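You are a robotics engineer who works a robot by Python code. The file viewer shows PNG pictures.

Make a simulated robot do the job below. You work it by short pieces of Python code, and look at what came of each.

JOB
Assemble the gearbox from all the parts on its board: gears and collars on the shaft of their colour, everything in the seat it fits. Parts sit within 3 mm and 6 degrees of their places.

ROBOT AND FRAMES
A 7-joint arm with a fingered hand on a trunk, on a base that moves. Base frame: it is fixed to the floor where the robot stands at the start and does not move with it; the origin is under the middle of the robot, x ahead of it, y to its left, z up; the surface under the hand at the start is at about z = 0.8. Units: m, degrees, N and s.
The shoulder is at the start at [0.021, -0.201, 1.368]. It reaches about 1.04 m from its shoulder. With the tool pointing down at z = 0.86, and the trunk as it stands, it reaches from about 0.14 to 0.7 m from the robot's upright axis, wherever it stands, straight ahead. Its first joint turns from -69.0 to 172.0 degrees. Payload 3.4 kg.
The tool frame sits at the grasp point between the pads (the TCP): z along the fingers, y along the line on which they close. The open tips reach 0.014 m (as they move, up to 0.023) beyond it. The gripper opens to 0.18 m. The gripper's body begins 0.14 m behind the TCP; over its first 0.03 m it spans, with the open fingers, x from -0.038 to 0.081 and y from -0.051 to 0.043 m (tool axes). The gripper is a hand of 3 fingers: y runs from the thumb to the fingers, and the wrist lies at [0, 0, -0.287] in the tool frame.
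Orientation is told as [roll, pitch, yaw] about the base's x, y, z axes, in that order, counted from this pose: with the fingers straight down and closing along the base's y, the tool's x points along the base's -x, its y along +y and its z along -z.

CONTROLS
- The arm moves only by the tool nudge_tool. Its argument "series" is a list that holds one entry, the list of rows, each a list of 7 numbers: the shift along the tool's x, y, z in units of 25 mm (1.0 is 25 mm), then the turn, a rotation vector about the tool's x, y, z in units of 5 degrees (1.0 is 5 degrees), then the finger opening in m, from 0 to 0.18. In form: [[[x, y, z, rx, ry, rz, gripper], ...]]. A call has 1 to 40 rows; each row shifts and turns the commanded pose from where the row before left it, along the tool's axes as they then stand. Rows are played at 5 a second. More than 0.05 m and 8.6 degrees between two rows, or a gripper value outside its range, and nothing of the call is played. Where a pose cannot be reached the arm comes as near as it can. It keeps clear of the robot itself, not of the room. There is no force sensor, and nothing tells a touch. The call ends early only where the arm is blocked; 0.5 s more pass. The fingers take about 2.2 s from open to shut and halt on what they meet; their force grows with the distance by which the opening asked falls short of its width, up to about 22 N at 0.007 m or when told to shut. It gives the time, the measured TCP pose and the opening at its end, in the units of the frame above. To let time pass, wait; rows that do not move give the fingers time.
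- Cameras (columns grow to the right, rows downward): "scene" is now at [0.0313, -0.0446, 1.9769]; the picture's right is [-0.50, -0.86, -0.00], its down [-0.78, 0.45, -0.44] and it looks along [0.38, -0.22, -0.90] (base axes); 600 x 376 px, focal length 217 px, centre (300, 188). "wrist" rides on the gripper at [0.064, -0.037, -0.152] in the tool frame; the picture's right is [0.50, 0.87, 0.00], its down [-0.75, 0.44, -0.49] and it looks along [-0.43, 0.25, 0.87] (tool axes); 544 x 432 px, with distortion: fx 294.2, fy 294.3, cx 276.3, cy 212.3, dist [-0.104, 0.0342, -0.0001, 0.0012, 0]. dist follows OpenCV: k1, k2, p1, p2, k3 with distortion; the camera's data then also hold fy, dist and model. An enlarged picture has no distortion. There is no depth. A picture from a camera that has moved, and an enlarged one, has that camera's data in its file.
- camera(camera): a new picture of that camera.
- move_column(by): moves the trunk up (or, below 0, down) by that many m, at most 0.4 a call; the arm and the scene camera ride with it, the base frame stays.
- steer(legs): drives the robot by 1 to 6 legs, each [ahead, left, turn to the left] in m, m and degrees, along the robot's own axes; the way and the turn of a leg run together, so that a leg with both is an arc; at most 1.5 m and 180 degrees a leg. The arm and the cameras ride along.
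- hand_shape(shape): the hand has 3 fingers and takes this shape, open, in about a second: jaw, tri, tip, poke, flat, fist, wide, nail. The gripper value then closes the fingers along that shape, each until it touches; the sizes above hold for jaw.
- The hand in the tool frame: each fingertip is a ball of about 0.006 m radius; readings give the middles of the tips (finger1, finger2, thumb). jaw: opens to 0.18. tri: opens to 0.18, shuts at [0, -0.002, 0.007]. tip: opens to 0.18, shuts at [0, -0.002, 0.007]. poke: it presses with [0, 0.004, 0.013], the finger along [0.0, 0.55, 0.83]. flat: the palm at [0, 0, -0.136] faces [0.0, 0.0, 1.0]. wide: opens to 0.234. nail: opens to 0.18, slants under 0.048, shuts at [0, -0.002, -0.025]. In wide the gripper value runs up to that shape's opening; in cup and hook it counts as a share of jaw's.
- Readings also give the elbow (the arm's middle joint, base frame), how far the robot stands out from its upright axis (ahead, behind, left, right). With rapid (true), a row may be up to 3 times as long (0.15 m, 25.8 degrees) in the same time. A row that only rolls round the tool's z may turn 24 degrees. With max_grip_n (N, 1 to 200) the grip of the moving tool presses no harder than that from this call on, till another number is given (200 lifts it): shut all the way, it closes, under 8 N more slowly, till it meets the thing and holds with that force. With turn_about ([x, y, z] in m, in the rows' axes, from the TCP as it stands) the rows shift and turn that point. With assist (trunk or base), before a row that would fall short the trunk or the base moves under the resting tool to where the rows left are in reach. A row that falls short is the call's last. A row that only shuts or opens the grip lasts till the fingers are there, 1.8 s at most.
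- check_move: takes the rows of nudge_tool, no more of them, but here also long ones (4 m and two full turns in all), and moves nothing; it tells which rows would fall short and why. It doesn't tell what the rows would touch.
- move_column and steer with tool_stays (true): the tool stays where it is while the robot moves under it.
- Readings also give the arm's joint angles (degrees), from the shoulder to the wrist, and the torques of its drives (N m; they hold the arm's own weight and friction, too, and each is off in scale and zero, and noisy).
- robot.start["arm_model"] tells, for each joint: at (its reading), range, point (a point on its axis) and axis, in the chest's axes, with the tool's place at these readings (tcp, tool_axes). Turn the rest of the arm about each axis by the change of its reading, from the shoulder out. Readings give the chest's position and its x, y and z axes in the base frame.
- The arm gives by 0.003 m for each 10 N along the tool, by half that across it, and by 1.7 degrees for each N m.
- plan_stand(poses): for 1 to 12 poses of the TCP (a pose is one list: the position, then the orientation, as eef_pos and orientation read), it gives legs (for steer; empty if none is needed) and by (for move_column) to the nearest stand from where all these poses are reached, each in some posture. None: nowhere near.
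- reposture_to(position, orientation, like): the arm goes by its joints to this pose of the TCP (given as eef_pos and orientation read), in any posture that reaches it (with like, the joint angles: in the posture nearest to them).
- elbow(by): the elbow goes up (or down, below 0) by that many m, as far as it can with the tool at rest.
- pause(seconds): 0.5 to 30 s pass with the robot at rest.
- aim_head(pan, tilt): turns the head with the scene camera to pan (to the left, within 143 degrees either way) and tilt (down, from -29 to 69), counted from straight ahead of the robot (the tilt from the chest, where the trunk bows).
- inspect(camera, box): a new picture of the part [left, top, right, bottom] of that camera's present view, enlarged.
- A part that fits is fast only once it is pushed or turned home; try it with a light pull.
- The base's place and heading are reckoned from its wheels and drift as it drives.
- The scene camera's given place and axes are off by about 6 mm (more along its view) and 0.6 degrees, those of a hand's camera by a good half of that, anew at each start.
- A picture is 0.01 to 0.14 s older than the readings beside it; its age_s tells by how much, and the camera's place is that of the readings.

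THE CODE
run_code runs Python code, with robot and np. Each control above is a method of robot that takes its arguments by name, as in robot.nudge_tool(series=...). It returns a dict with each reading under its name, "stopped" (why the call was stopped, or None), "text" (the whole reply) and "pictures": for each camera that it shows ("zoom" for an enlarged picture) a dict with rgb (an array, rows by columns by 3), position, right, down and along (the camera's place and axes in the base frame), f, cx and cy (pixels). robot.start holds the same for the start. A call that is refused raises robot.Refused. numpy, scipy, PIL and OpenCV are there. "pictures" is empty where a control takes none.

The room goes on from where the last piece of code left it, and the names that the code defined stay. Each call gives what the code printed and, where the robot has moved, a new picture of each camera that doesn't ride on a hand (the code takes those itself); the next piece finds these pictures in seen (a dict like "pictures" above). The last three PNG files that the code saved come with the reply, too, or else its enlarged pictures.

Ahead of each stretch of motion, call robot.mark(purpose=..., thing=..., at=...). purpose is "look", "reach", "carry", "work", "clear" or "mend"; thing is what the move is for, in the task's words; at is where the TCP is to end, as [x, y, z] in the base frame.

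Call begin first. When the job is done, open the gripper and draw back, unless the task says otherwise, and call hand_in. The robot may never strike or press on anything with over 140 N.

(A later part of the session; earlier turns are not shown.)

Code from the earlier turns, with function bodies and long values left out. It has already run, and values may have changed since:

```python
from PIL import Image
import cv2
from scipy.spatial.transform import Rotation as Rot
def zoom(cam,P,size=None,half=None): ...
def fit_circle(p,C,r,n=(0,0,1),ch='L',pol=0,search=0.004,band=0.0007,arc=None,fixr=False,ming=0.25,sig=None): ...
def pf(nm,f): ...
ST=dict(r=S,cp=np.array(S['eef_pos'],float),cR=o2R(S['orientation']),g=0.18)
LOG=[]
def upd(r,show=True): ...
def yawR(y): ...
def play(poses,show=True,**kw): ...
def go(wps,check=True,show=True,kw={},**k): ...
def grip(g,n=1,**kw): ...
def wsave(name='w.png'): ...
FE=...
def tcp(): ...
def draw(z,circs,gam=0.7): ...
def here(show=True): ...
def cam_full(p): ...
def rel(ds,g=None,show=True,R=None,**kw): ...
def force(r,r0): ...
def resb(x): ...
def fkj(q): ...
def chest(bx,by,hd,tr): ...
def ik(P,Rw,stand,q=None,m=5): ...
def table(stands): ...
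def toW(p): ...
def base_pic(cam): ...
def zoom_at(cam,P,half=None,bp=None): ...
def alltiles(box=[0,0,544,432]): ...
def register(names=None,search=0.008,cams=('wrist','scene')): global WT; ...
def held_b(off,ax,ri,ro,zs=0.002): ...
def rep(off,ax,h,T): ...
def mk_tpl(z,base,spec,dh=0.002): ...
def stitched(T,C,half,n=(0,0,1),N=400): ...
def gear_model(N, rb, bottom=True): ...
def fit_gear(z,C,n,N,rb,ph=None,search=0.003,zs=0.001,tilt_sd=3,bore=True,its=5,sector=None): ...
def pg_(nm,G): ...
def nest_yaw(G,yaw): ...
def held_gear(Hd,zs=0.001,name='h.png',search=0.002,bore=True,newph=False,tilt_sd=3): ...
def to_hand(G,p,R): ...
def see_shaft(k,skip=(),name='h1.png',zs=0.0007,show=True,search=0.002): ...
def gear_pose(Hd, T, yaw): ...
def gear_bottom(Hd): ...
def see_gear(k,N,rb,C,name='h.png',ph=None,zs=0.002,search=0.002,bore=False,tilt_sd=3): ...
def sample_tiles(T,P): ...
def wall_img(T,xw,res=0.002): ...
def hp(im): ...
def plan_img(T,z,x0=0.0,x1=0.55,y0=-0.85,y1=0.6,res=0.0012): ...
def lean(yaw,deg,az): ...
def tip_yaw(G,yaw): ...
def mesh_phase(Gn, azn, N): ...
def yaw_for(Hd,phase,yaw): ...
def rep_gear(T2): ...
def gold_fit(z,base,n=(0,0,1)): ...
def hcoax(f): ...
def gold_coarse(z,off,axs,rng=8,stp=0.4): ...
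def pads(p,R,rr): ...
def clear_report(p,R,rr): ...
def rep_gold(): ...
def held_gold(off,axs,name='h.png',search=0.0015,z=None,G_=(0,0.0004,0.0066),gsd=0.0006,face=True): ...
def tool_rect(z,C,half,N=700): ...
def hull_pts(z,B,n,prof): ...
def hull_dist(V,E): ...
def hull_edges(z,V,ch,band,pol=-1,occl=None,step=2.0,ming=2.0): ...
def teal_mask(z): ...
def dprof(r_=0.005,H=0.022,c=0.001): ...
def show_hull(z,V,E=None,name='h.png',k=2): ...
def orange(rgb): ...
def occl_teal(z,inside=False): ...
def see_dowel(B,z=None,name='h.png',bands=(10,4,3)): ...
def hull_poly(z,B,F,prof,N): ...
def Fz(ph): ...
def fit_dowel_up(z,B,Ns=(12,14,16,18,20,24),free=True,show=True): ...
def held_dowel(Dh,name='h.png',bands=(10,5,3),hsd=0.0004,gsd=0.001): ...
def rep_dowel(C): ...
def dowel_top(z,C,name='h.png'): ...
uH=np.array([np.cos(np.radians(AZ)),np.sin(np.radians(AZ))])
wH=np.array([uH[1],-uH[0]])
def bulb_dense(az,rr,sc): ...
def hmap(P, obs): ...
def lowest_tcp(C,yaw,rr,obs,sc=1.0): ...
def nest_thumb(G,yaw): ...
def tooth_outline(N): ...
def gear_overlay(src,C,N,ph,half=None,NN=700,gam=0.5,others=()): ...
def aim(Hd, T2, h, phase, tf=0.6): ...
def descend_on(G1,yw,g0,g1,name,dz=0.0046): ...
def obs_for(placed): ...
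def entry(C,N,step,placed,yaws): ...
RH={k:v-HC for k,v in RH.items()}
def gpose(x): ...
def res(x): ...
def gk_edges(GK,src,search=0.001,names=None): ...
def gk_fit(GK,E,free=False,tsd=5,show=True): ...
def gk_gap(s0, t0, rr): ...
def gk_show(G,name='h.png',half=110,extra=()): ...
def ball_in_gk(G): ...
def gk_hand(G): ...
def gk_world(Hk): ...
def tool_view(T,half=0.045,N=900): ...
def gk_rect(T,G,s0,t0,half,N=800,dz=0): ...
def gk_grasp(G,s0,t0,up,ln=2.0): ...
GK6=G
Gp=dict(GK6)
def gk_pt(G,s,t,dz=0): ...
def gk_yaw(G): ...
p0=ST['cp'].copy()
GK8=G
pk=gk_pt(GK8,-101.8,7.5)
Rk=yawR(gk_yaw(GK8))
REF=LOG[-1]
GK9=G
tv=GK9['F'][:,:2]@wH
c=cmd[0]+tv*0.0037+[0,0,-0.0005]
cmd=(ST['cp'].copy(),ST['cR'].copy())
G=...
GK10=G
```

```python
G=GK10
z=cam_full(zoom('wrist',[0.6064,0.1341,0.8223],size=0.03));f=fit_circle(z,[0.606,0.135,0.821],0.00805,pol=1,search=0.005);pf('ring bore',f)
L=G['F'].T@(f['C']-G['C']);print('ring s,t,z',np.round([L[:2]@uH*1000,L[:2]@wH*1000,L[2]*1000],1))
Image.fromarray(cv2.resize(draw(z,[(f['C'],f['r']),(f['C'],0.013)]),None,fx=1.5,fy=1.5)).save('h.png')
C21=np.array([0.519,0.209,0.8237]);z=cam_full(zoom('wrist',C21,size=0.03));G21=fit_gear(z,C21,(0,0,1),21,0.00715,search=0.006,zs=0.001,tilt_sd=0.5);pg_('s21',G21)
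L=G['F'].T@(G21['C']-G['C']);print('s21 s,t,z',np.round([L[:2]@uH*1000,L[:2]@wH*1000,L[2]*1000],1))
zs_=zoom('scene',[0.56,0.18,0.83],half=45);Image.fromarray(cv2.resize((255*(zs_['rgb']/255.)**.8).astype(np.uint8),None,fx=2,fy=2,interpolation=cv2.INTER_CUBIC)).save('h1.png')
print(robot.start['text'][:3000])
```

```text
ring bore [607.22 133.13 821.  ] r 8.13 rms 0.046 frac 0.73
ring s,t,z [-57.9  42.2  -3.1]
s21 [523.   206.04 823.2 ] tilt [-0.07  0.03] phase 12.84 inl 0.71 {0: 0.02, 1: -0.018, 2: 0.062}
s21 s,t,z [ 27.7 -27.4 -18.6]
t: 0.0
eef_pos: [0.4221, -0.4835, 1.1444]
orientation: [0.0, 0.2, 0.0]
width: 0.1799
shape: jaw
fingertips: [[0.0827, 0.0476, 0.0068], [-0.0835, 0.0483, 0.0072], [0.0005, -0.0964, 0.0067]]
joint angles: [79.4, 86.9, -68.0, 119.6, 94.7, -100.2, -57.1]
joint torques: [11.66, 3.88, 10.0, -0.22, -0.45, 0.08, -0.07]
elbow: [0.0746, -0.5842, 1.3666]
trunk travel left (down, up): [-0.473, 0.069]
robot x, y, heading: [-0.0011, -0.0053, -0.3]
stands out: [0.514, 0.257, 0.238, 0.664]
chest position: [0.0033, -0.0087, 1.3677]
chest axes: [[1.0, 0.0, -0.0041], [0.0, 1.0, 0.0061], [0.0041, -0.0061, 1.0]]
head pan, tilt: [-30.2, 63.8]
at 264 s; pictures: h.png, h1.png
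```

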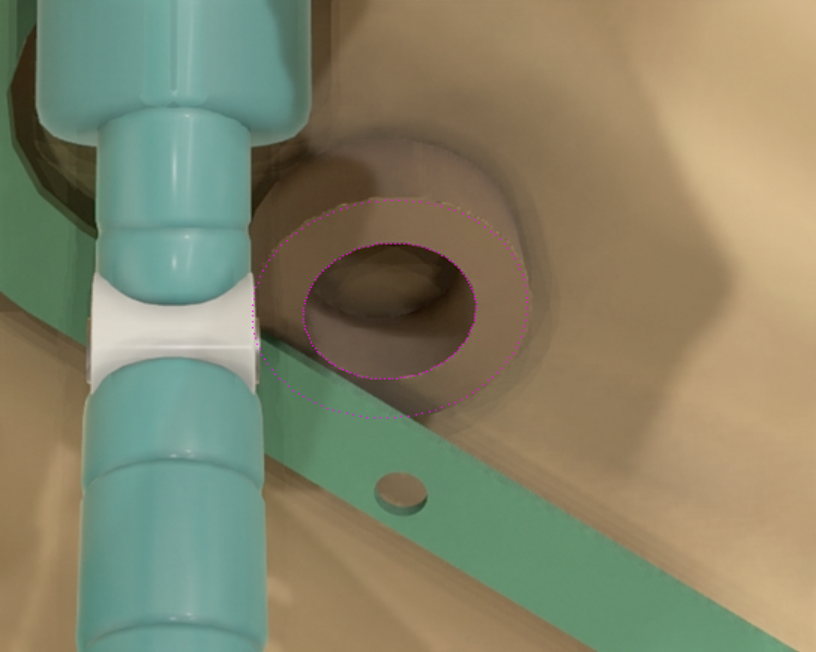

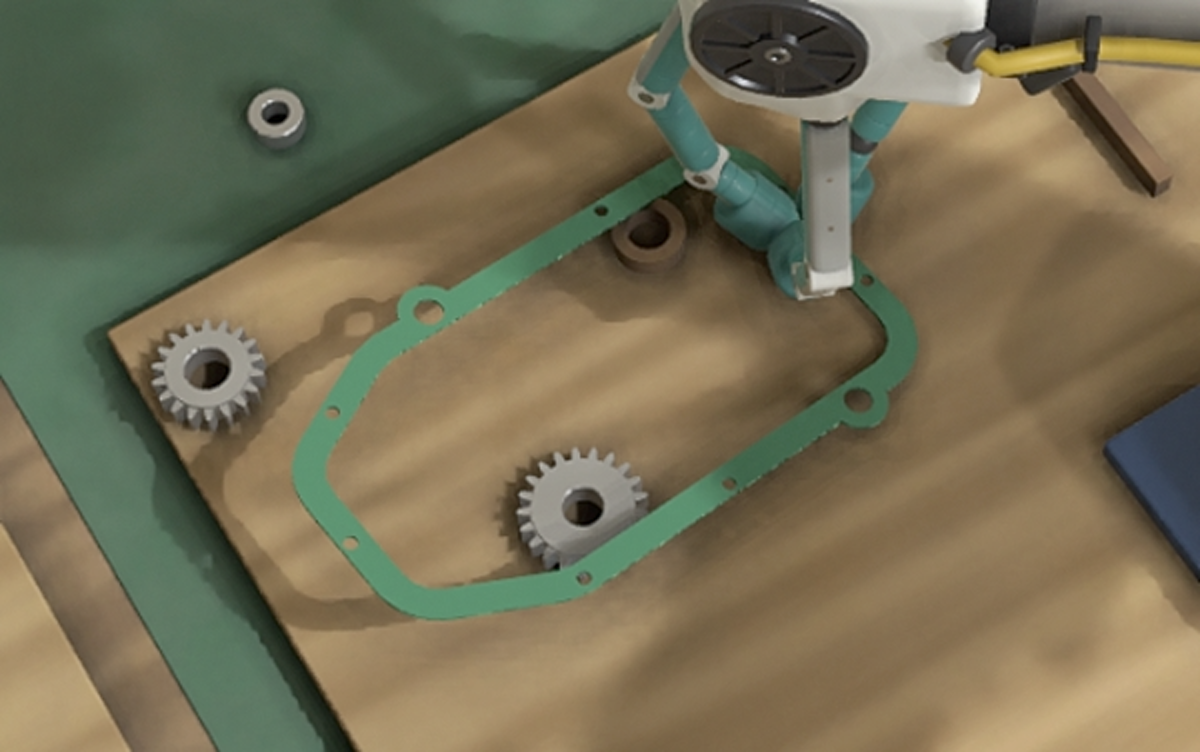

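```python
ST['cp'],ST['cR']=cmd;p0=cmd[0].copy()
robot.mark(purpose='mend',thing='gasket',at=[float(x) for x in p0+[0,0,0.05]])
r=go([(p0+[0,0,0.014],None,0.0),(p0+[0,0,0.05],None,0.0)],v=0.02,v0=0.003,v1=0.012,acc=0.003,show=False)
r=robot.hand_shape(shape='nail');upd(r);ST['g']=0.18
r=grip(0.03)
p,R=here();G=GK9
for s_ in(0.006,0.003,0.001,0): E=gk_edges(G,'wrist',s_);G=gk_fit(G,E,tsd=5,show=s_==0)
GK11=G;print({k:round((G['C']+G['F'][:,:2]@RH[k])[2]*1000,1) for k in RH});w=wsave();print(r['text'])
zs_=zoom('scene',p+[0,0,0.01],half=30);Image.fromarray(cv2.resize((255*(zs_['rgb']/255.)**.8).astype(np.uint8),None,fx=2,fy=2,interpolation=cv2.INTER_CUBIC)).save('h1.png')
```

```text
t 266.7 pos [0.5795, 0.088, 0.8754] ori [0.0, -0.2, 9.8] w 0.1789 stopped None
  cmd-meas mm [-0.2 -2.4 -0.4] tips [[0.0823, 0.0484, 0.0079], [-0.0814, 0.0467, 0.0082], [-0.0004, -0.0942, 0.0089]] q [96.0, 63.5, -87.3, 116.3, 90.4, -92.2, -46.7] elbow [0.2823, -0.1314, 1.1526] tq [18.67, 0.35, 9.98, 0.3, -0.49, 0.08, -0.01]
t 269.4 pos [0.5795, 0.088, 0.8753] ori [0.0, -0.2, 9.8] w 0.0303 stopped None
  cmd-meas mm [-0.2 -2.4 -0.3] tips [[0.0178, 0.0117, -0.0247], [-0.0177, 0.0098, -0.0239], [0.0, -0.0214, -0.0249]] q [96.0, 63.5, -87.3, 116.3, 90.4, -92.2, -46.7] elbow [0.2823, -0.1314, 1.1526] tq [19.03, 0.54, 9.84, 0.26, -0.43, 0.03, -0.04]
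tcp [582.36  86.81 874.57] [-0.03 -0.17  9.8 ]
gasket [551.72 176.67 817.3 ] rot [ 0.39 -4.75 10.38] th/rs/rd [1.5  2.52 5.35] {'rimAt': 0.5, 'rimAb': 0.3, 'rimBt': 0.5, 'rimBb': 0.8, 'rimCt': 0.2, 'rimCb': 0.3, 'rimDt': 0.4, 'rimDb': 0.6, 'rimGt': 0.3, 'rimGb': 0.4, 'dowFt': 0.4, 'dowFb': 0.4, 'dowNt': 0.3, 'dowNb': 0.3}
{'rimA': np.float64(820.0), 'rimB': np.float64(816.0), 'rimC': np.float64(822.3), 'rimD': np.float64(812.6), 'rimE': np.float64(812.4), 'rimF': np.float64(816.8), 'rimG': np.float64(820.5), 'dowF': np.float64(822.0), 'dowN': np.float64(812.9)}
t: 269.4
eef_pos: [0.5795, 0.088, 0.8753]
orientation: [0.0, -0.2, 9.8]
width: 0.0303
shape: nail
fingertips: [[0.0178, 0.0117, -0.0247], [-0.0177, 0.0098, -0.0239], [0.0, -0.0214, -0.0249]]
joint angles: [96.0, 63.5, -87.3, 116.3, 90.4, -92.2, -46.7]
joint torques: [19.03, 0.54, 9.84, 0.26, -0.43, 0.03, -0.04]
elbow: [0.2823, -0.1314, 1.1526]
joints allow a turn about the tool's z of: [220.0, -120.0]
trunk travel left (down, up): [-0.26, 0.282]
robot x, y, heading: [0.0301, 0.3986, 0.0]
stands out: [0.626, 0.282, 0.253, 0.61]
chest position: [0.065, 0.3915, 1.1531]
chest axes: [[0.9934, 0.0063, -0.1146], [-0.0058, 1.0, 0.0051], [0.1147, -0.0044, 0.9934]]
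head pan, tilt: [-30.2, 63.8]
at 269 s; pictures: scene, w.png, h1.png
```

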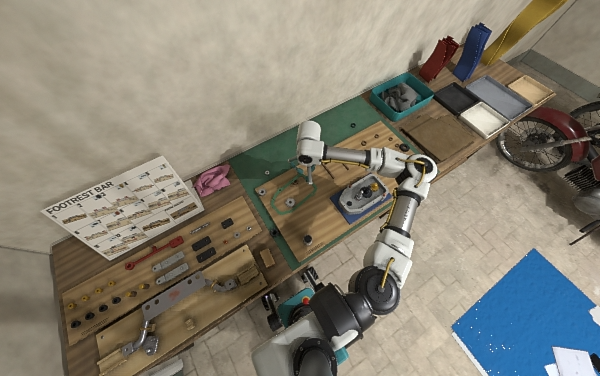

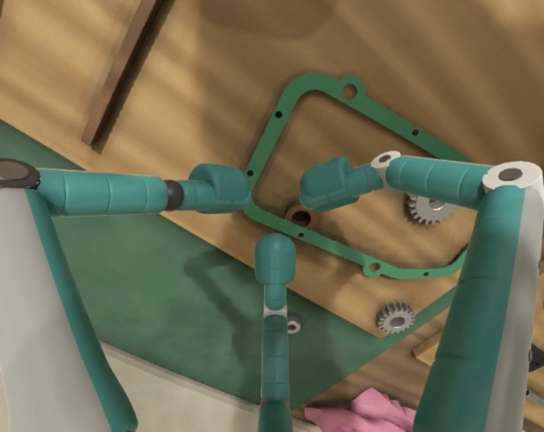

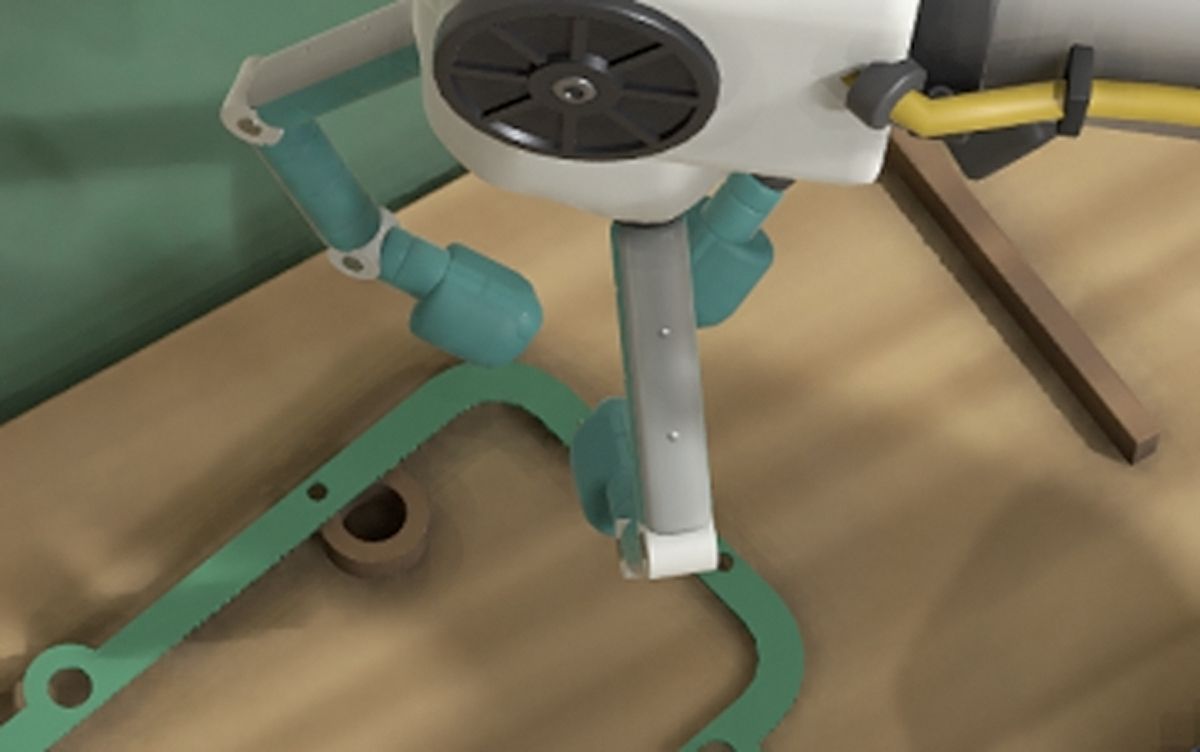

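```python
zb=GK11['C'][2]-0.0068;print(zb)
pk=gk_pt(GK11,-102.0,0);pk[2]=zb+0.012;Rk=yawR(gk_yaw(GK11))
robot.mark(purpose='reach',thing='gasket',at=[float(pk[0]),float(pk[1]),float(zb-0.012)])
r=go([(pk+[0,0,0.015],Rk,0.03),(pk,Rk,0.03)],v=0.02,v0=0.01,v1=0.006,blend=0.01,show=False)
p,R=here();G=GK11
for s_ in(0.003,0): E=gk_edges(G,'wrist',s_);G=gk_fit(G,E,tsd=0.5,show=s_==0)
GK12=G;ball_in_gk(G);REF=LOG[-1];zb=G['C'][2]-0.0068
pk=gk_pt(G,-102.0,0);pk[2]=zb-0.008;Rk=yawR(gk_yaw(G))
r=go([(pk+[0,0,0.01],Rk,0.03),(pk,Rk,0.03)],v=0.007,v0=0.006,v1=0.003,blend=0.003,show=False);cmd=(ST['cp'].copy(),ST['cR'].copy())
p,R=here()
for s_ in(0.003,0): E=gk_edges(G,'wrist',s_);G=gk_fit(G,E,tsd=2,show=s_==0)
GK12=G;ball_in_gk(G);print('tcp-board',round((p[2]-G['C'][2]+0.0068)*1000,1),force(LOG[-1],REF),LOG[-1]['fingertips']);w=wsave()
z=cam_full(zoom('wrist',p+R@[0,0,-0.02],half=90));Image.fromarray(cv2.resize(draw(z,[]),None,fx=2,fy=2,interpolation=cv2.INTER_CUBIC)).save('h.png')
```

```text
0.8104980884164814
tcp [575.47  76.38 823.35] [ 0.13  0.03 13.05]
gasket [551.61 176.15 818.29] rot [ 0.38 -4.69 10.41] th/rs/rd [1.5  2.52 5.35] {'rimAt': 0.5, 'rimAb': 0.5, 'rimBt': 0.4, 'rimBb': 0.4, 'rimCt': 0.1, 'rimCb': 0.3, 'rimGt': 0.2, 'rimGb': 0.2, 'dowFt': 0.4, 'dowFb': 0.3, 'dowNt': 0.3, 'dowNb': 0.4}
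ball centre s,t,up [-102.55    0.15   -1.71] hand vs gasket [ 3.85  3.59 89.73]
tcp [573.78  77.57 803.55] [ 0.12  0.03 13.06]
gasket [550.9  176.47 817.9 ] rot [ 0.31 -4.79 10.43] th/rs/rd [1.5  2.52 5.35] {'rimAt': 0.4, 'rimAb': 0.6, 'rimBt': 0.2, 'rimBb': 0.3, 'rimCt': 0.6, 'rimCb': 0.8, 'dowFt': 0.4, 'dowFb': 0.3, 'dowNt': 0.4, 'dowNb': 0.5}
ball centre s,t,up [-101.36   -2.24  -21.14] hand vs gasket [ 3.98  3.6  89.73]
tcp-board -7.6 [0.  0.1 0.1] [[0.019, 0.0106, -0.0247], [-0.0177, 0.0098, -0.0239], [0.0001, -0.0219, -0.0244]]
at 272 s; pictures: scene, w.png, h.png
```

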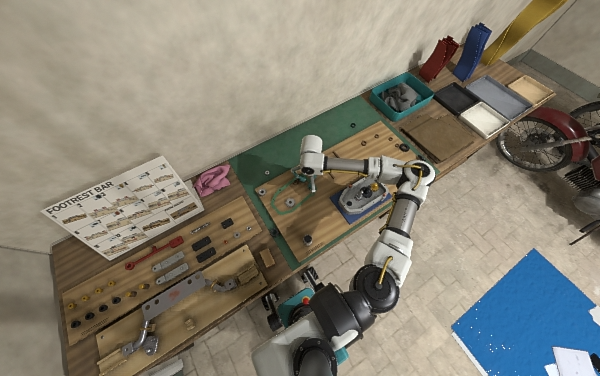

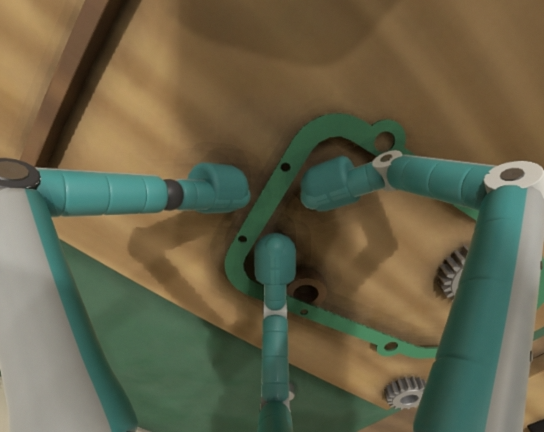

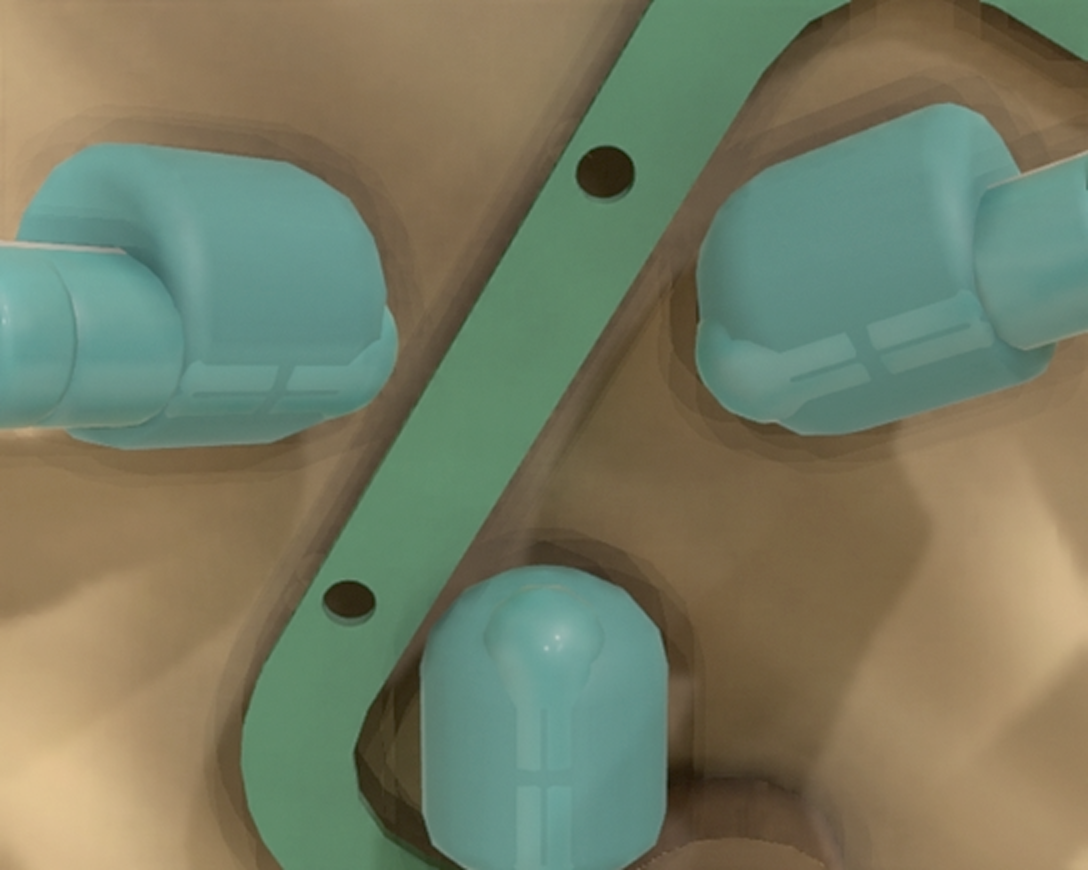

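```python
import time, inspect as _i
wsave('w.png')
```

```text
at 272 s; pictures: w.png
```

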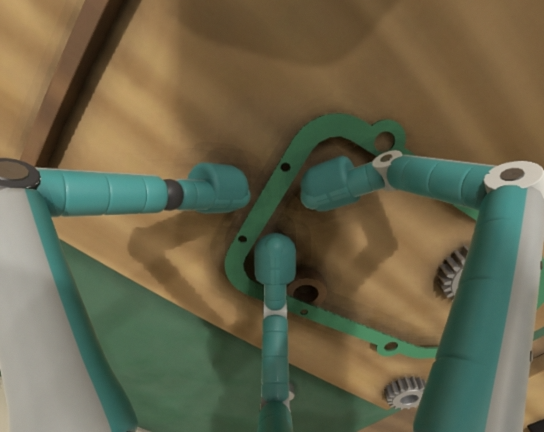

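View /workdir/runs/start0/w.png

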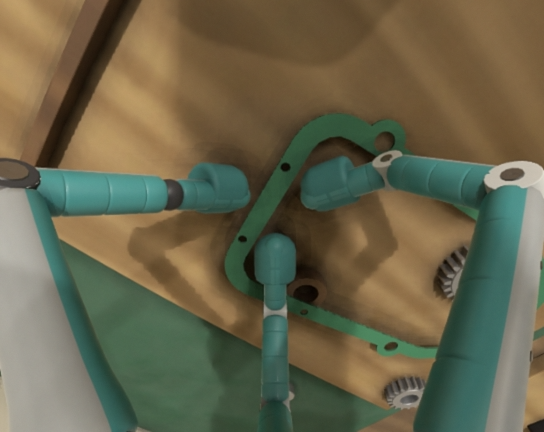

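```python
robot.mark(purpose='reach',thing='gasket',at=[0.5738,0.0776,0.797])
print(ST['cp'],cmd[0],force(LOG[-1],REF))
for d in (3,2,1.5,1.5,1.5):
    r=rel([[0,0,-d]],show=False);F=force(LOG[-1],REF)
    print(round((ST['cp'][2]-0.8115)*1000,1),r['eef_pos'],F,r['fingertips'],r['width'])
    if abs(F[2])>1.5: break
cmd=(ST['cp'].copy(),ST['cR'].copy())
gk_show(GK12,'h.png',half=110)
```

```text
[0.57378111 0.07756884 0.80355102] [0.57498773 0.07686505 0.80349199] [0.  0.1 0.1]
-10.9 [0.5732, 0.0799, 0.8008] [-0.1  0.   0.2] [[0.019, 0.0106, -0.0247], [-0.0177, 0.0098, -0.0239], [0.0001, -0.0219, -0.0244]] 0.0304
-12.9 [0.5735, 0.0781, 0.7997] [0.1 0.2 0.2] [[0.019, 0.0106, -0.0247], [-0.0177, 0.0098, -0.0239], [0.0001, -0.0219, -0.0244]] 0.0304
-14.4 [0.5739, 0.0782, 0.7983] [0.1 0.2 0.4] [[0.019, 0.0106, -0.0247], [-0.0177, 0.0098, -0.0239], [0.0001, -0.0219, -0.0244]] 0.0304
-15.9 [0.573, 0.0791, 0.7958] [-0.1  0.2  0.9] [[0.019, 0.0106, -0.0247], [-0.0177, 0.0098, -0.0239], [0.0001, -0.0219, -0.0244]] 0.0304
-17.4 [0.573, 0.0789, 0.7954] [ 0.9 -0.4  2.7] [[0.019, 0.0106, -0.0247], [-0.0177, 0.0098, -0.0239], [0.0005, -0.0217, -0.0245]] 0.0305
at 274 s; pictures: scene, h.png
```

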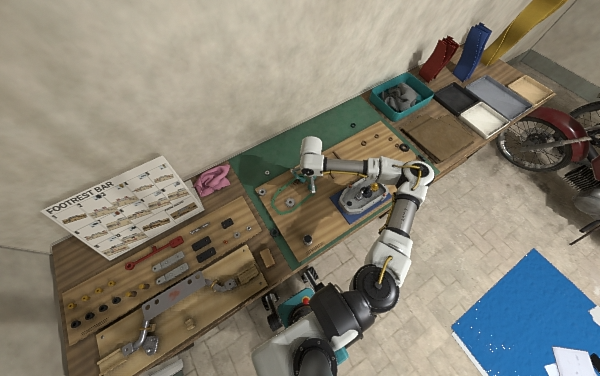

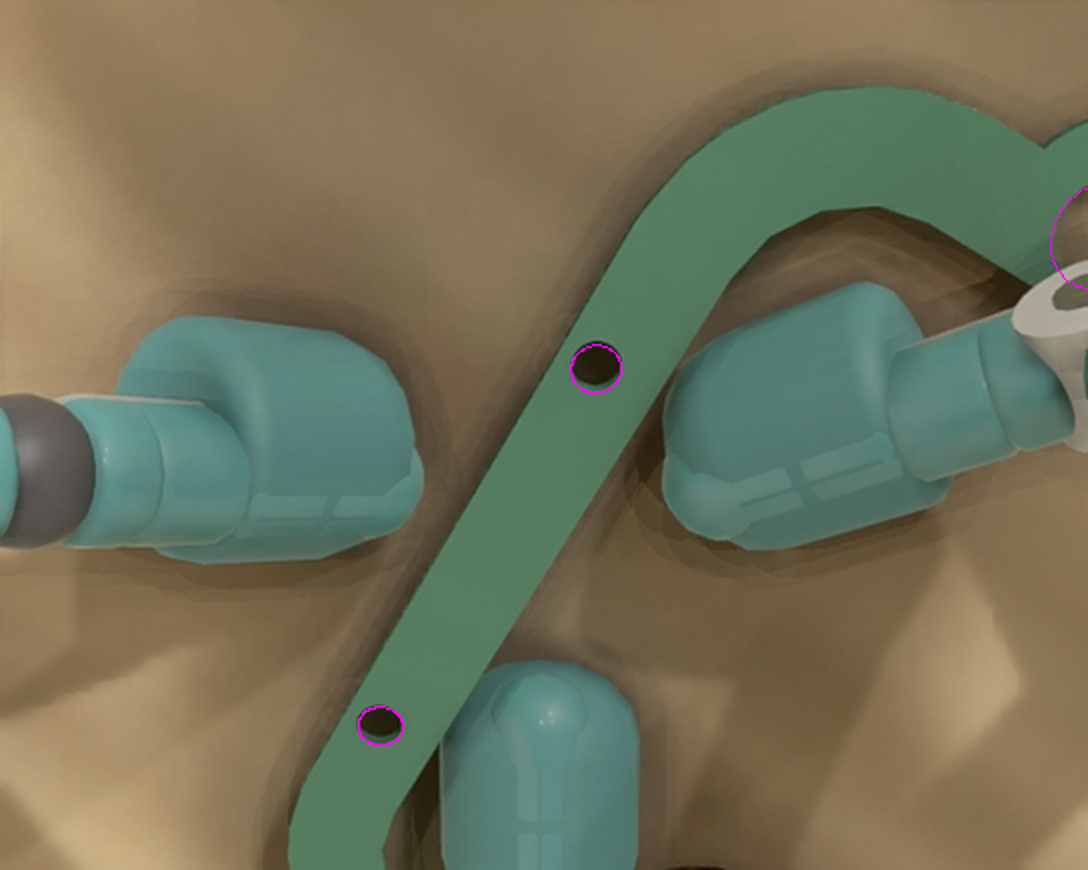

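```python
robot.mark(purpose='reach',thing='gasket',at=[0.5738,0.0776,0.795])
r=grip(0.0,n=2,max_grip_n=5);print(force(LOG[-1],REF))
p,R=here()
G=GK12
for s in (0.004,0.0015,0.0):
    E=gk_edges(G,'wrist',search=s);G=gk_fit(G,E,tsd=3)
GK13=G
gk_show(G,'h.png',half=110);wsave('w.png')
ST['cp'],ST['cR']=cmd
```

```text
t 275.9 pos [0.5722, 0.079, 0.7948] ori [0.0, -0.2, 13.5] w 0.0145 stopped None
  cmd-meas mm [ 1.6 -1.4 -0.7] tips [[0.0081, 0.0063, -0.026], [-0.0092, 0.0056, -0.0254], [0.0005, -0.014, -0.0262]] q [88.9, 64.6, -91.8, 116.2, 83.0, -83.8, -51.1] elbow [0.2747, -0.1367, 1.1306] tq [17.7, 1.48, 8.8, 1.85, 0.05, 0.4, -0.02]
[ 1.  -1.7  1.4]
tcp [574.5   77.26 793.69] [-1.000e-02  1.000e-02  1.353e+01]
gasket [551.32 177.02 817.28] rot [ 0.12 -4.56 10.35] th/rs/rd [1.5  2.52 5.35] {'rimAt': 0.7, 'rimAb': 0.5, 'rimBt': 0.2, 'rimBb': 0.4, 'rimCt': 1.0, 'rimCb': 0.5, 'rimFt': 1.1, 'rimFb': 1.2, 'dowNt': 0.3, 'dowNb': 0.5}
gasket [551.34 177.03 817.26] rot [ 0.12 -4.54 10.35] th/rs/rd [1.5  2.52 5.35] {'rimAt': 0.6, 'rimAb': 0.5, 'rimBt': 0.2, 'rimBb': 0.3, 'rimCt': 0.8, 'rimCb': 0.7, 'rimFt': 1.0, 'rimFb': 1.3, 'dowFt': 0.4, 'dowFb': 0.3, 'dowNt': 0.3, 'dowNb': 0.6}
gasket [551.34 177.03 817.26] rot [ 0.12 -4.54 10.35] th/rs/rd [1.5  2.52 5.35] {'rimAt': 0.6, 'rimAb': 0.5, 'rimBt': 0.2, 'rimBb': 0.4, 'rimCt': 0.8, 'rimCb': 0.7, 'rimFt': 1.0, 'rimFb': 1.3, 'dowFt': 0.3, 'dowFb': 0.3, 'dowNt': 0.3, 'dowNb': 0.5}
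at 276 s; pictures: scene, h.png, w.png
```

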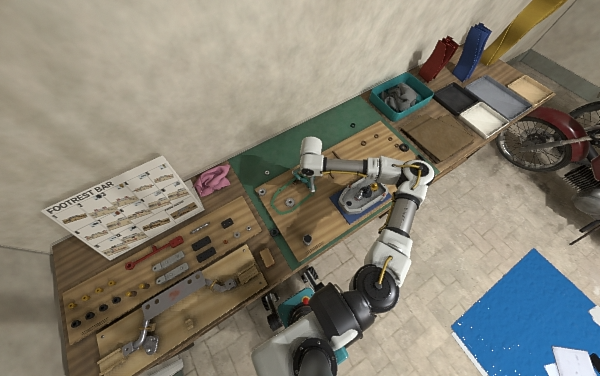

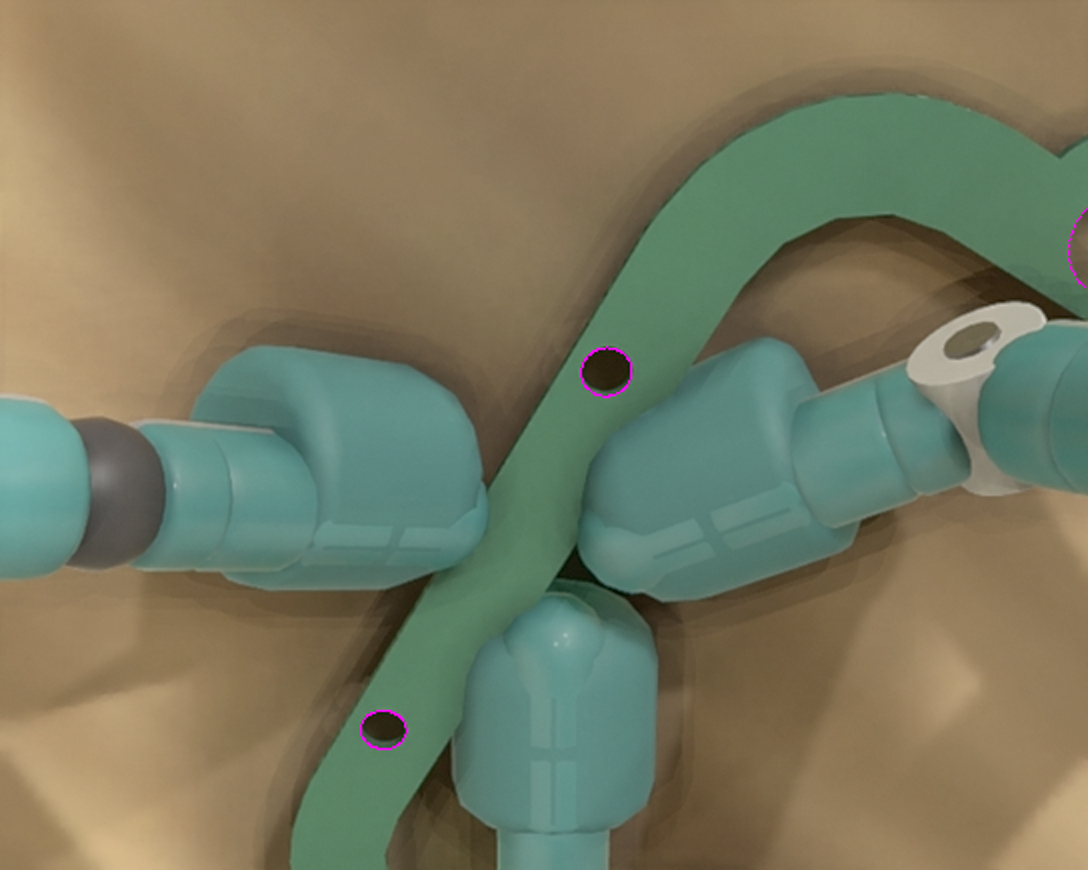

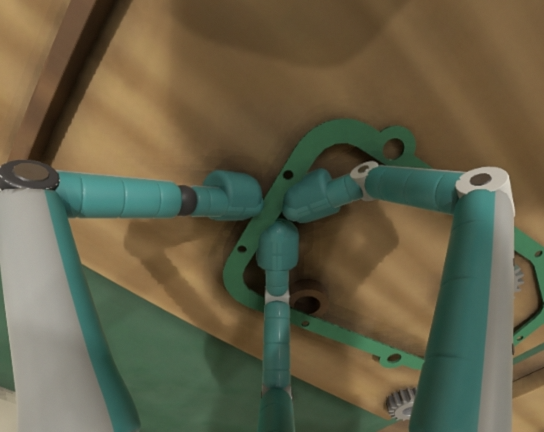

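```python
r=robot.camera(camera='wrist');print(r['text'][:400])
p,R=tcp()
for tp in r.get('fingertips',LOG[-1]['fingertips']):
    X=p+R@np.array(tp);l=GK13['F'].T@(X-GK13['C']);print(np.round([l[:2]@uH*1000,l[:2]@wH*1000,l[2]*1000],1),round((X[2]-0.8115)*1000,1))
print((gk_pt(GK13,-106,0)[2]-0.8115)*1000)
z=zoom('wrist',p+R@[0,-0.002,-0.025],half=48);Image.fromarray(cv2.resize(z['rgb'],None,fx=2,fy=2,interpolation=cv2.INTER_CUBIC)).save('a.png')
z=zoom('scene',p+R@[0,-0.002,-0.025],half=30);Image.fromarray(cv2.resize(z['rgb'],None,fx=1.5,fy=1.5,interpolation=cv2.INTER_CUBIC)).save('b.png')
```

```text
taken
[-96.2  -8.2   2.2] 8.2
[-96.8   9.    0.2] 7.6
[-116.4   -0.5    1.6] 8.4
6.7067811219544415
at 276 s; pictures: a.png, b.png
```

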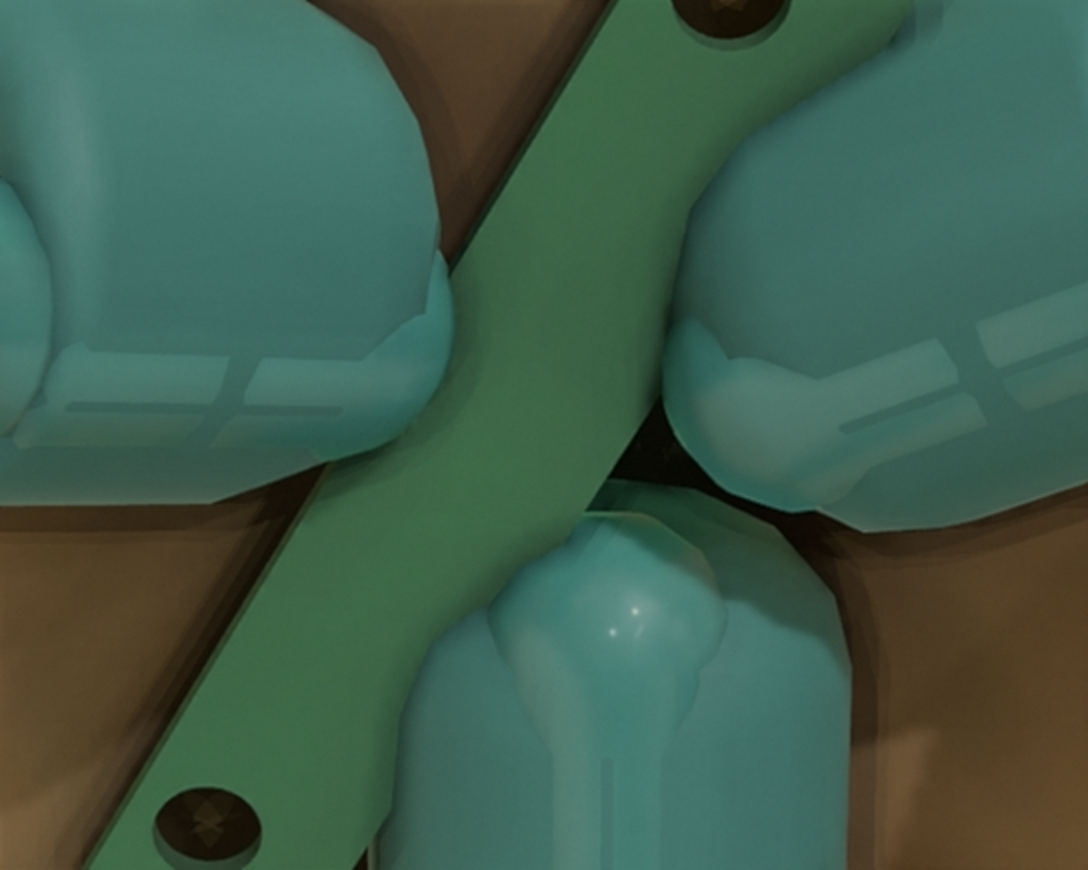

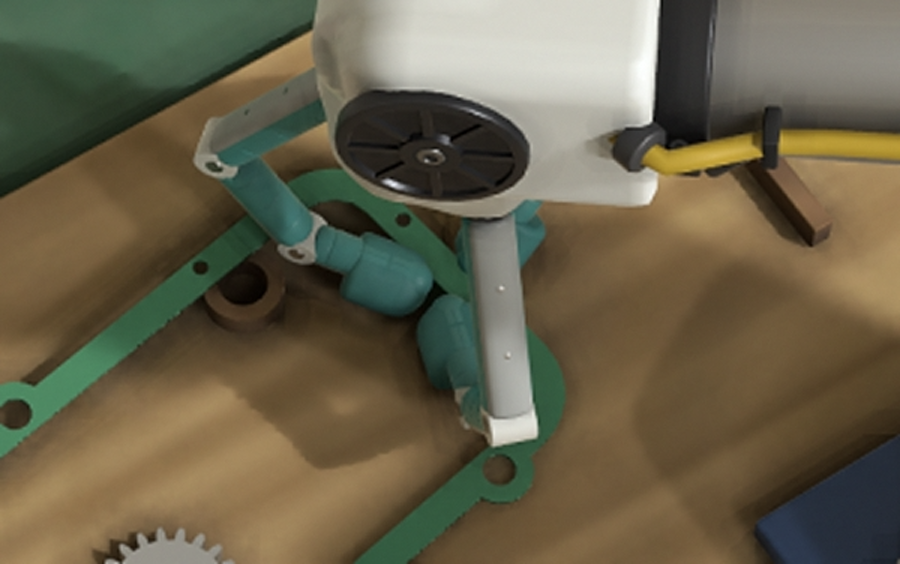

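```python
robot.mark(purpose='carry',thing='gasket',at=[0.5738,0.0776,0.802])
r=rel([[0,0,2],[0,0,4.5],[0,0,7]]);print(force(LOG[-1],REF))
cmd=(ST['cp'].copy(),ST['cR'].copy())
def gk_meas(G,tsd=4,ss=(0.004,0.0015,0.0)):
    for s in ss:
        E=gk_edges(G,'wrist',search=s);G=gk_fit(G,E,tsd=tsd,show=(s==ss[-1]))
    return G
def tips_in(G):
    p,R=ST['cp'],ST['cR']
    for tp in LOG[-1]['fingertips']:
        X=p+R@np.array(tp);l=G['F'].T@(X-G['C']);print('tip s,t,z',np.round([l[:2]@uH*1000,l[:2]@wH*1000,l[2]*1000],1))
    print('heights',{k:round((gk_pt(G,*st)[2]-0.8115)*1000,1) for k,st in dict(wide=(-106,0),narrow=(106,0),nF=(40,55),nN=(40,-55),wF=(-85,55),wN=(-85,-55)).items()})
p,R=here()
G=gk_meas(GK13);tips_in(G);GK14=G
gk_show(G,'h.png',half=110)
ST['cp'],ST['cR']=cmd
```

```text
t 277.2 pos [0.5721, 0.0794, 0.8006] ori [0.0, -0.1, 13.5] w 0.0137 stopped None
  cmd-meas mm [ 1.7 -1.8  0.5] tips [[0.0081, 0.0063, -0.026], [-0.0098, 0.0056, -0.0248], [0.0005, -0.014, -0.0262]] q [89.3, 64.7, -91.4, 116.5, 83.6, -84.4, -51.0] elbow [0.277, -0.1363, 1.131] tq [19.03, 2.59, 10.2, 0.58, -0.48, 0.01, -0.1]
[ 0.8  0.2 -1.6]
tcp [573.33  78.16 800.06] [1.100e-01 1.000e-02 1.339e+01]
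gasket [550.55 177.49 819.97] rot [-1.6  -4.59 10.17] th/rs/rd [1.5  2.52 5.35] {'rimAt': 0.2, 'rimAb': 0.3, 'rimBt': 0.2, 'rimBb': 0.4, 'rimCt': 1.6, 'rimCb': 0.9, 'rimEt': 0.7, 'rimEb': 0.2, 'dowFt': 0.3, 'dowFb': 0.4, 'dowNt': 0.4, 'dowNb': 1.0}
tip s,t,z [-95.9  -8.    3. ]
tip s,t,z [-96.4   9.8   0.4]
tip s,t,z [-116.1   -0.3    1.8]
heights {'wide': np.float64(12.6), 'narrow': np.float64(4.4), 'nF': np.float64(11.1), 'nN': np.float64(2.8), 'wF': np.float64(15.9), 'wN': np.float64(7.6)}
at 277 s; pictures: scene, h.png
```

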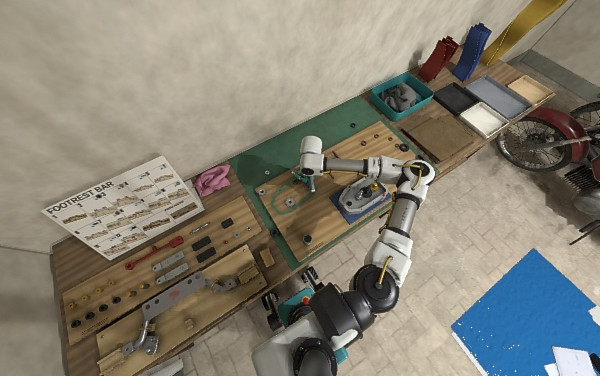

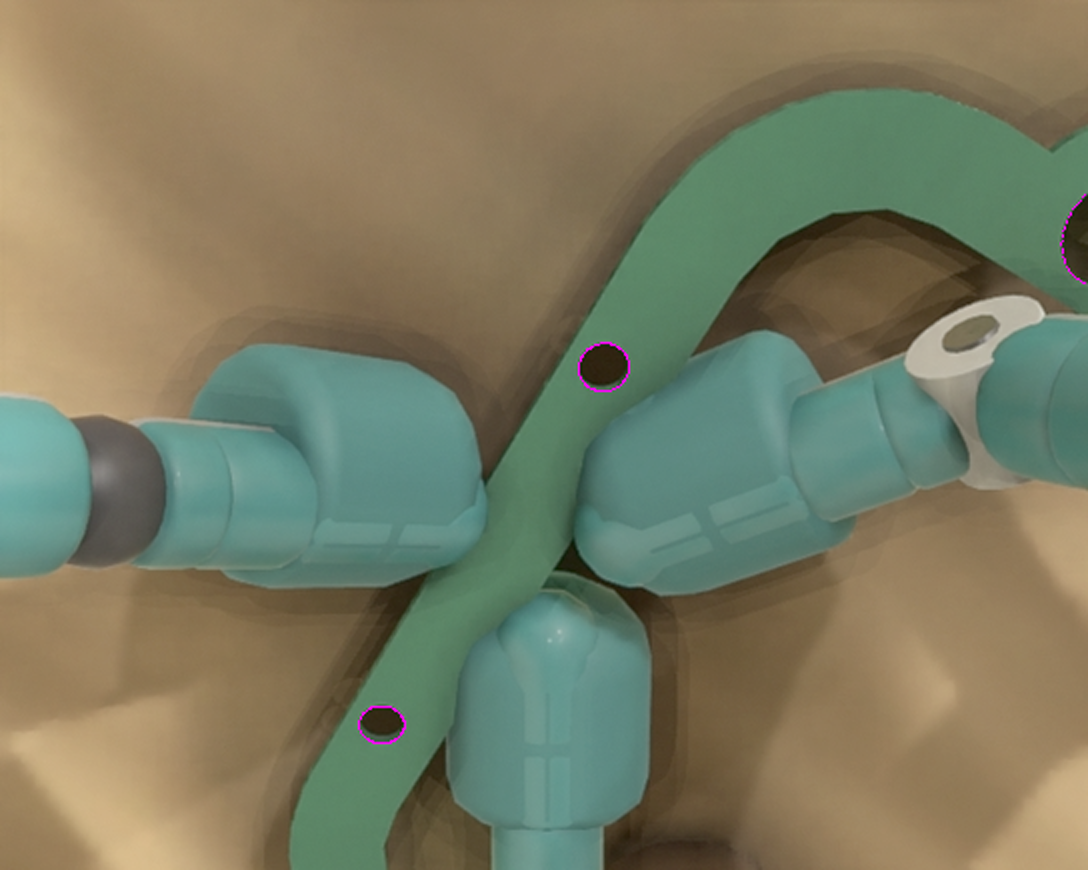

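```python
r=rel([[0,0,2.5],[0,0,5.5],[0,0,8]]);print(force(LOG[-1],REF))
cmd=(ST['cp'].copy(),ST['cR'].copy())
p,R=here()
G=dict(GK14);G['C']=G['C']+[0,0,0.005];G['F']=Rot.from_rotvec(np.radians(-1.5)*np.array([0.98,0.18,0])).as_matrix()@G['F']
G=gk_meas(G);tips_in(G);GK15=G
gk_show(G,'h.png',half=110)
z=zoom('scene',G['C'],half=45);Image.fromarray(cv2.resize(z['rgb'],None,fx=1.5,fy=1.5,interpolation=cv2.INTER_CUBIC)).save('b.png')
ST['cp'],ST['cR']=cmd
```

```text
t 278.2 pos [0.5738, 0.0791, 0.8091] ori [0.0, -0.2, 13.5] w 0.0139 stopped None
  cmd-meas mm [-0.  -1.5 -0. ] tips [[0.0084, 0.0053, -0.0263], [-0.0097, 0.0047, -0.0257], [0.0005, -0.014, -0.0262]] q [90.0, 64.9, -90.8, 116.8, 84.2, -85.3, -51.0] elbow [0.2743, -0.1364, 1.1327] tq [19.04, 2.44, 10.22, 1.34, -0.37, -0.04, 0.03]
[ 1.4 -0.1 -2.3]
tcp [574.05  76.97 808.  ] [-0.07 -0.04 13.54]
gasket [551.67 176.18 824.4 ] rot [-2.86 -8.41 10.09] th/rs/rd [1.5  2.52 5.35] {'rimAt': 0.5, 'rimAb': 0.7, 'rimBt': 0.2, 'rimBb': 0.7, 'rimCt': 1.7, 'rimCb': 0.9, 'rimEt': 0.7, 'rimEb': 0.4, 'dowFt': 0.4, 'dowFb': 0.4, 'dowNt': 0.7, 'dowNb': 0.3}
tip s,t,z [-97.   -7.9   4.3]
tip s,t,z [-97.2   9.9   1.2]
tip s,t,z [-116.1   -0.     1.8]
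heights {'wide': np.float64(20.2), 'narrow': np.float64(5.6), 'nF': np.float64(17.7), 'nN': np.float64(2.5), 'wF': np.float64(26.4), 'wN': np.float64(11.2)}
at 278 s; pictures: scene, h.png, b.png
```

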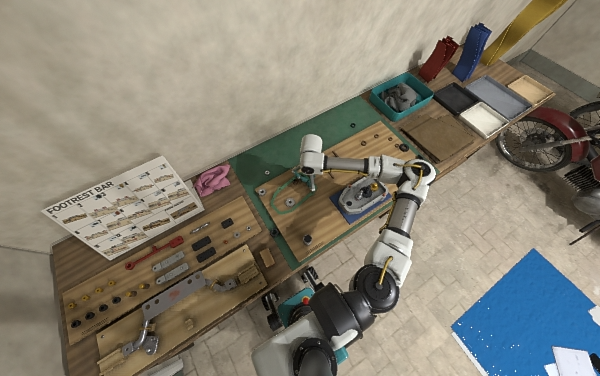

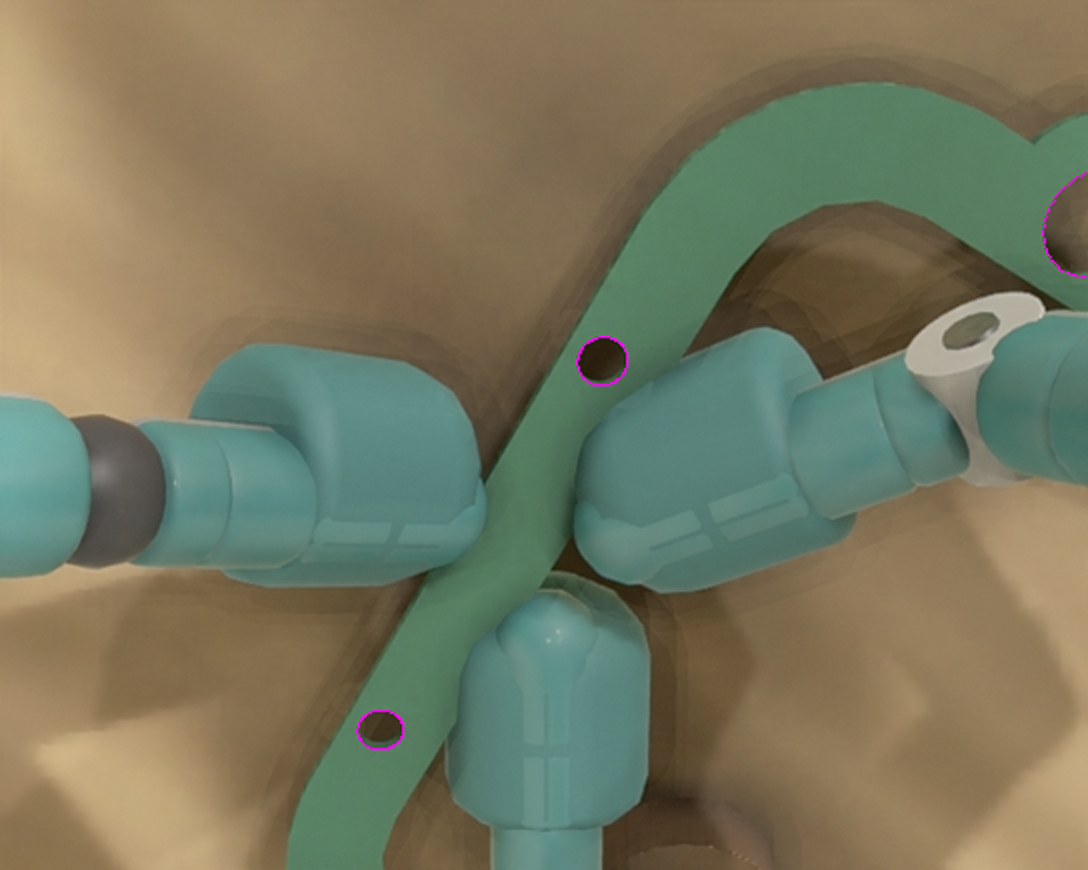

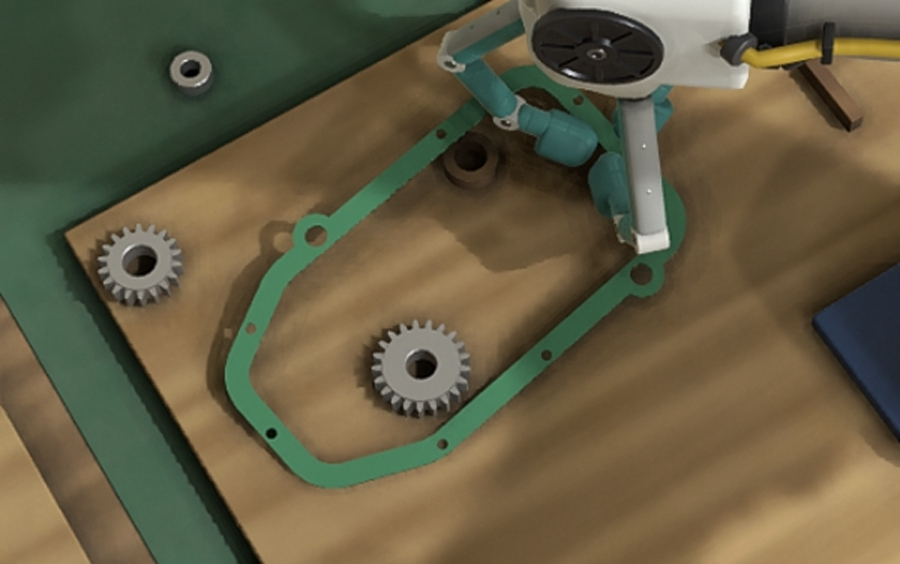

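```python
z=cam_full(zoom('scene',[0.53,0.27,0.81],half=55));Image.fromarray(cv2.resize(z['rgb'],None,fx=2,fy=2,interpolation=cv2.INTER_CUBIC)).save('b.png')
print([k for k in FE])
```

```text
['bearA_i', 's24', 's15', 'rimA', 'rimB', 'rimC', 'gseat', 'ring1', 'ring2', 'bcol', 'seatS', 'seatB', 'seatD', 'dowF', 'dowN', 'rimD', 'rimE', 'rimF', 'rimG']
at 278 s; pictures: b.png
```

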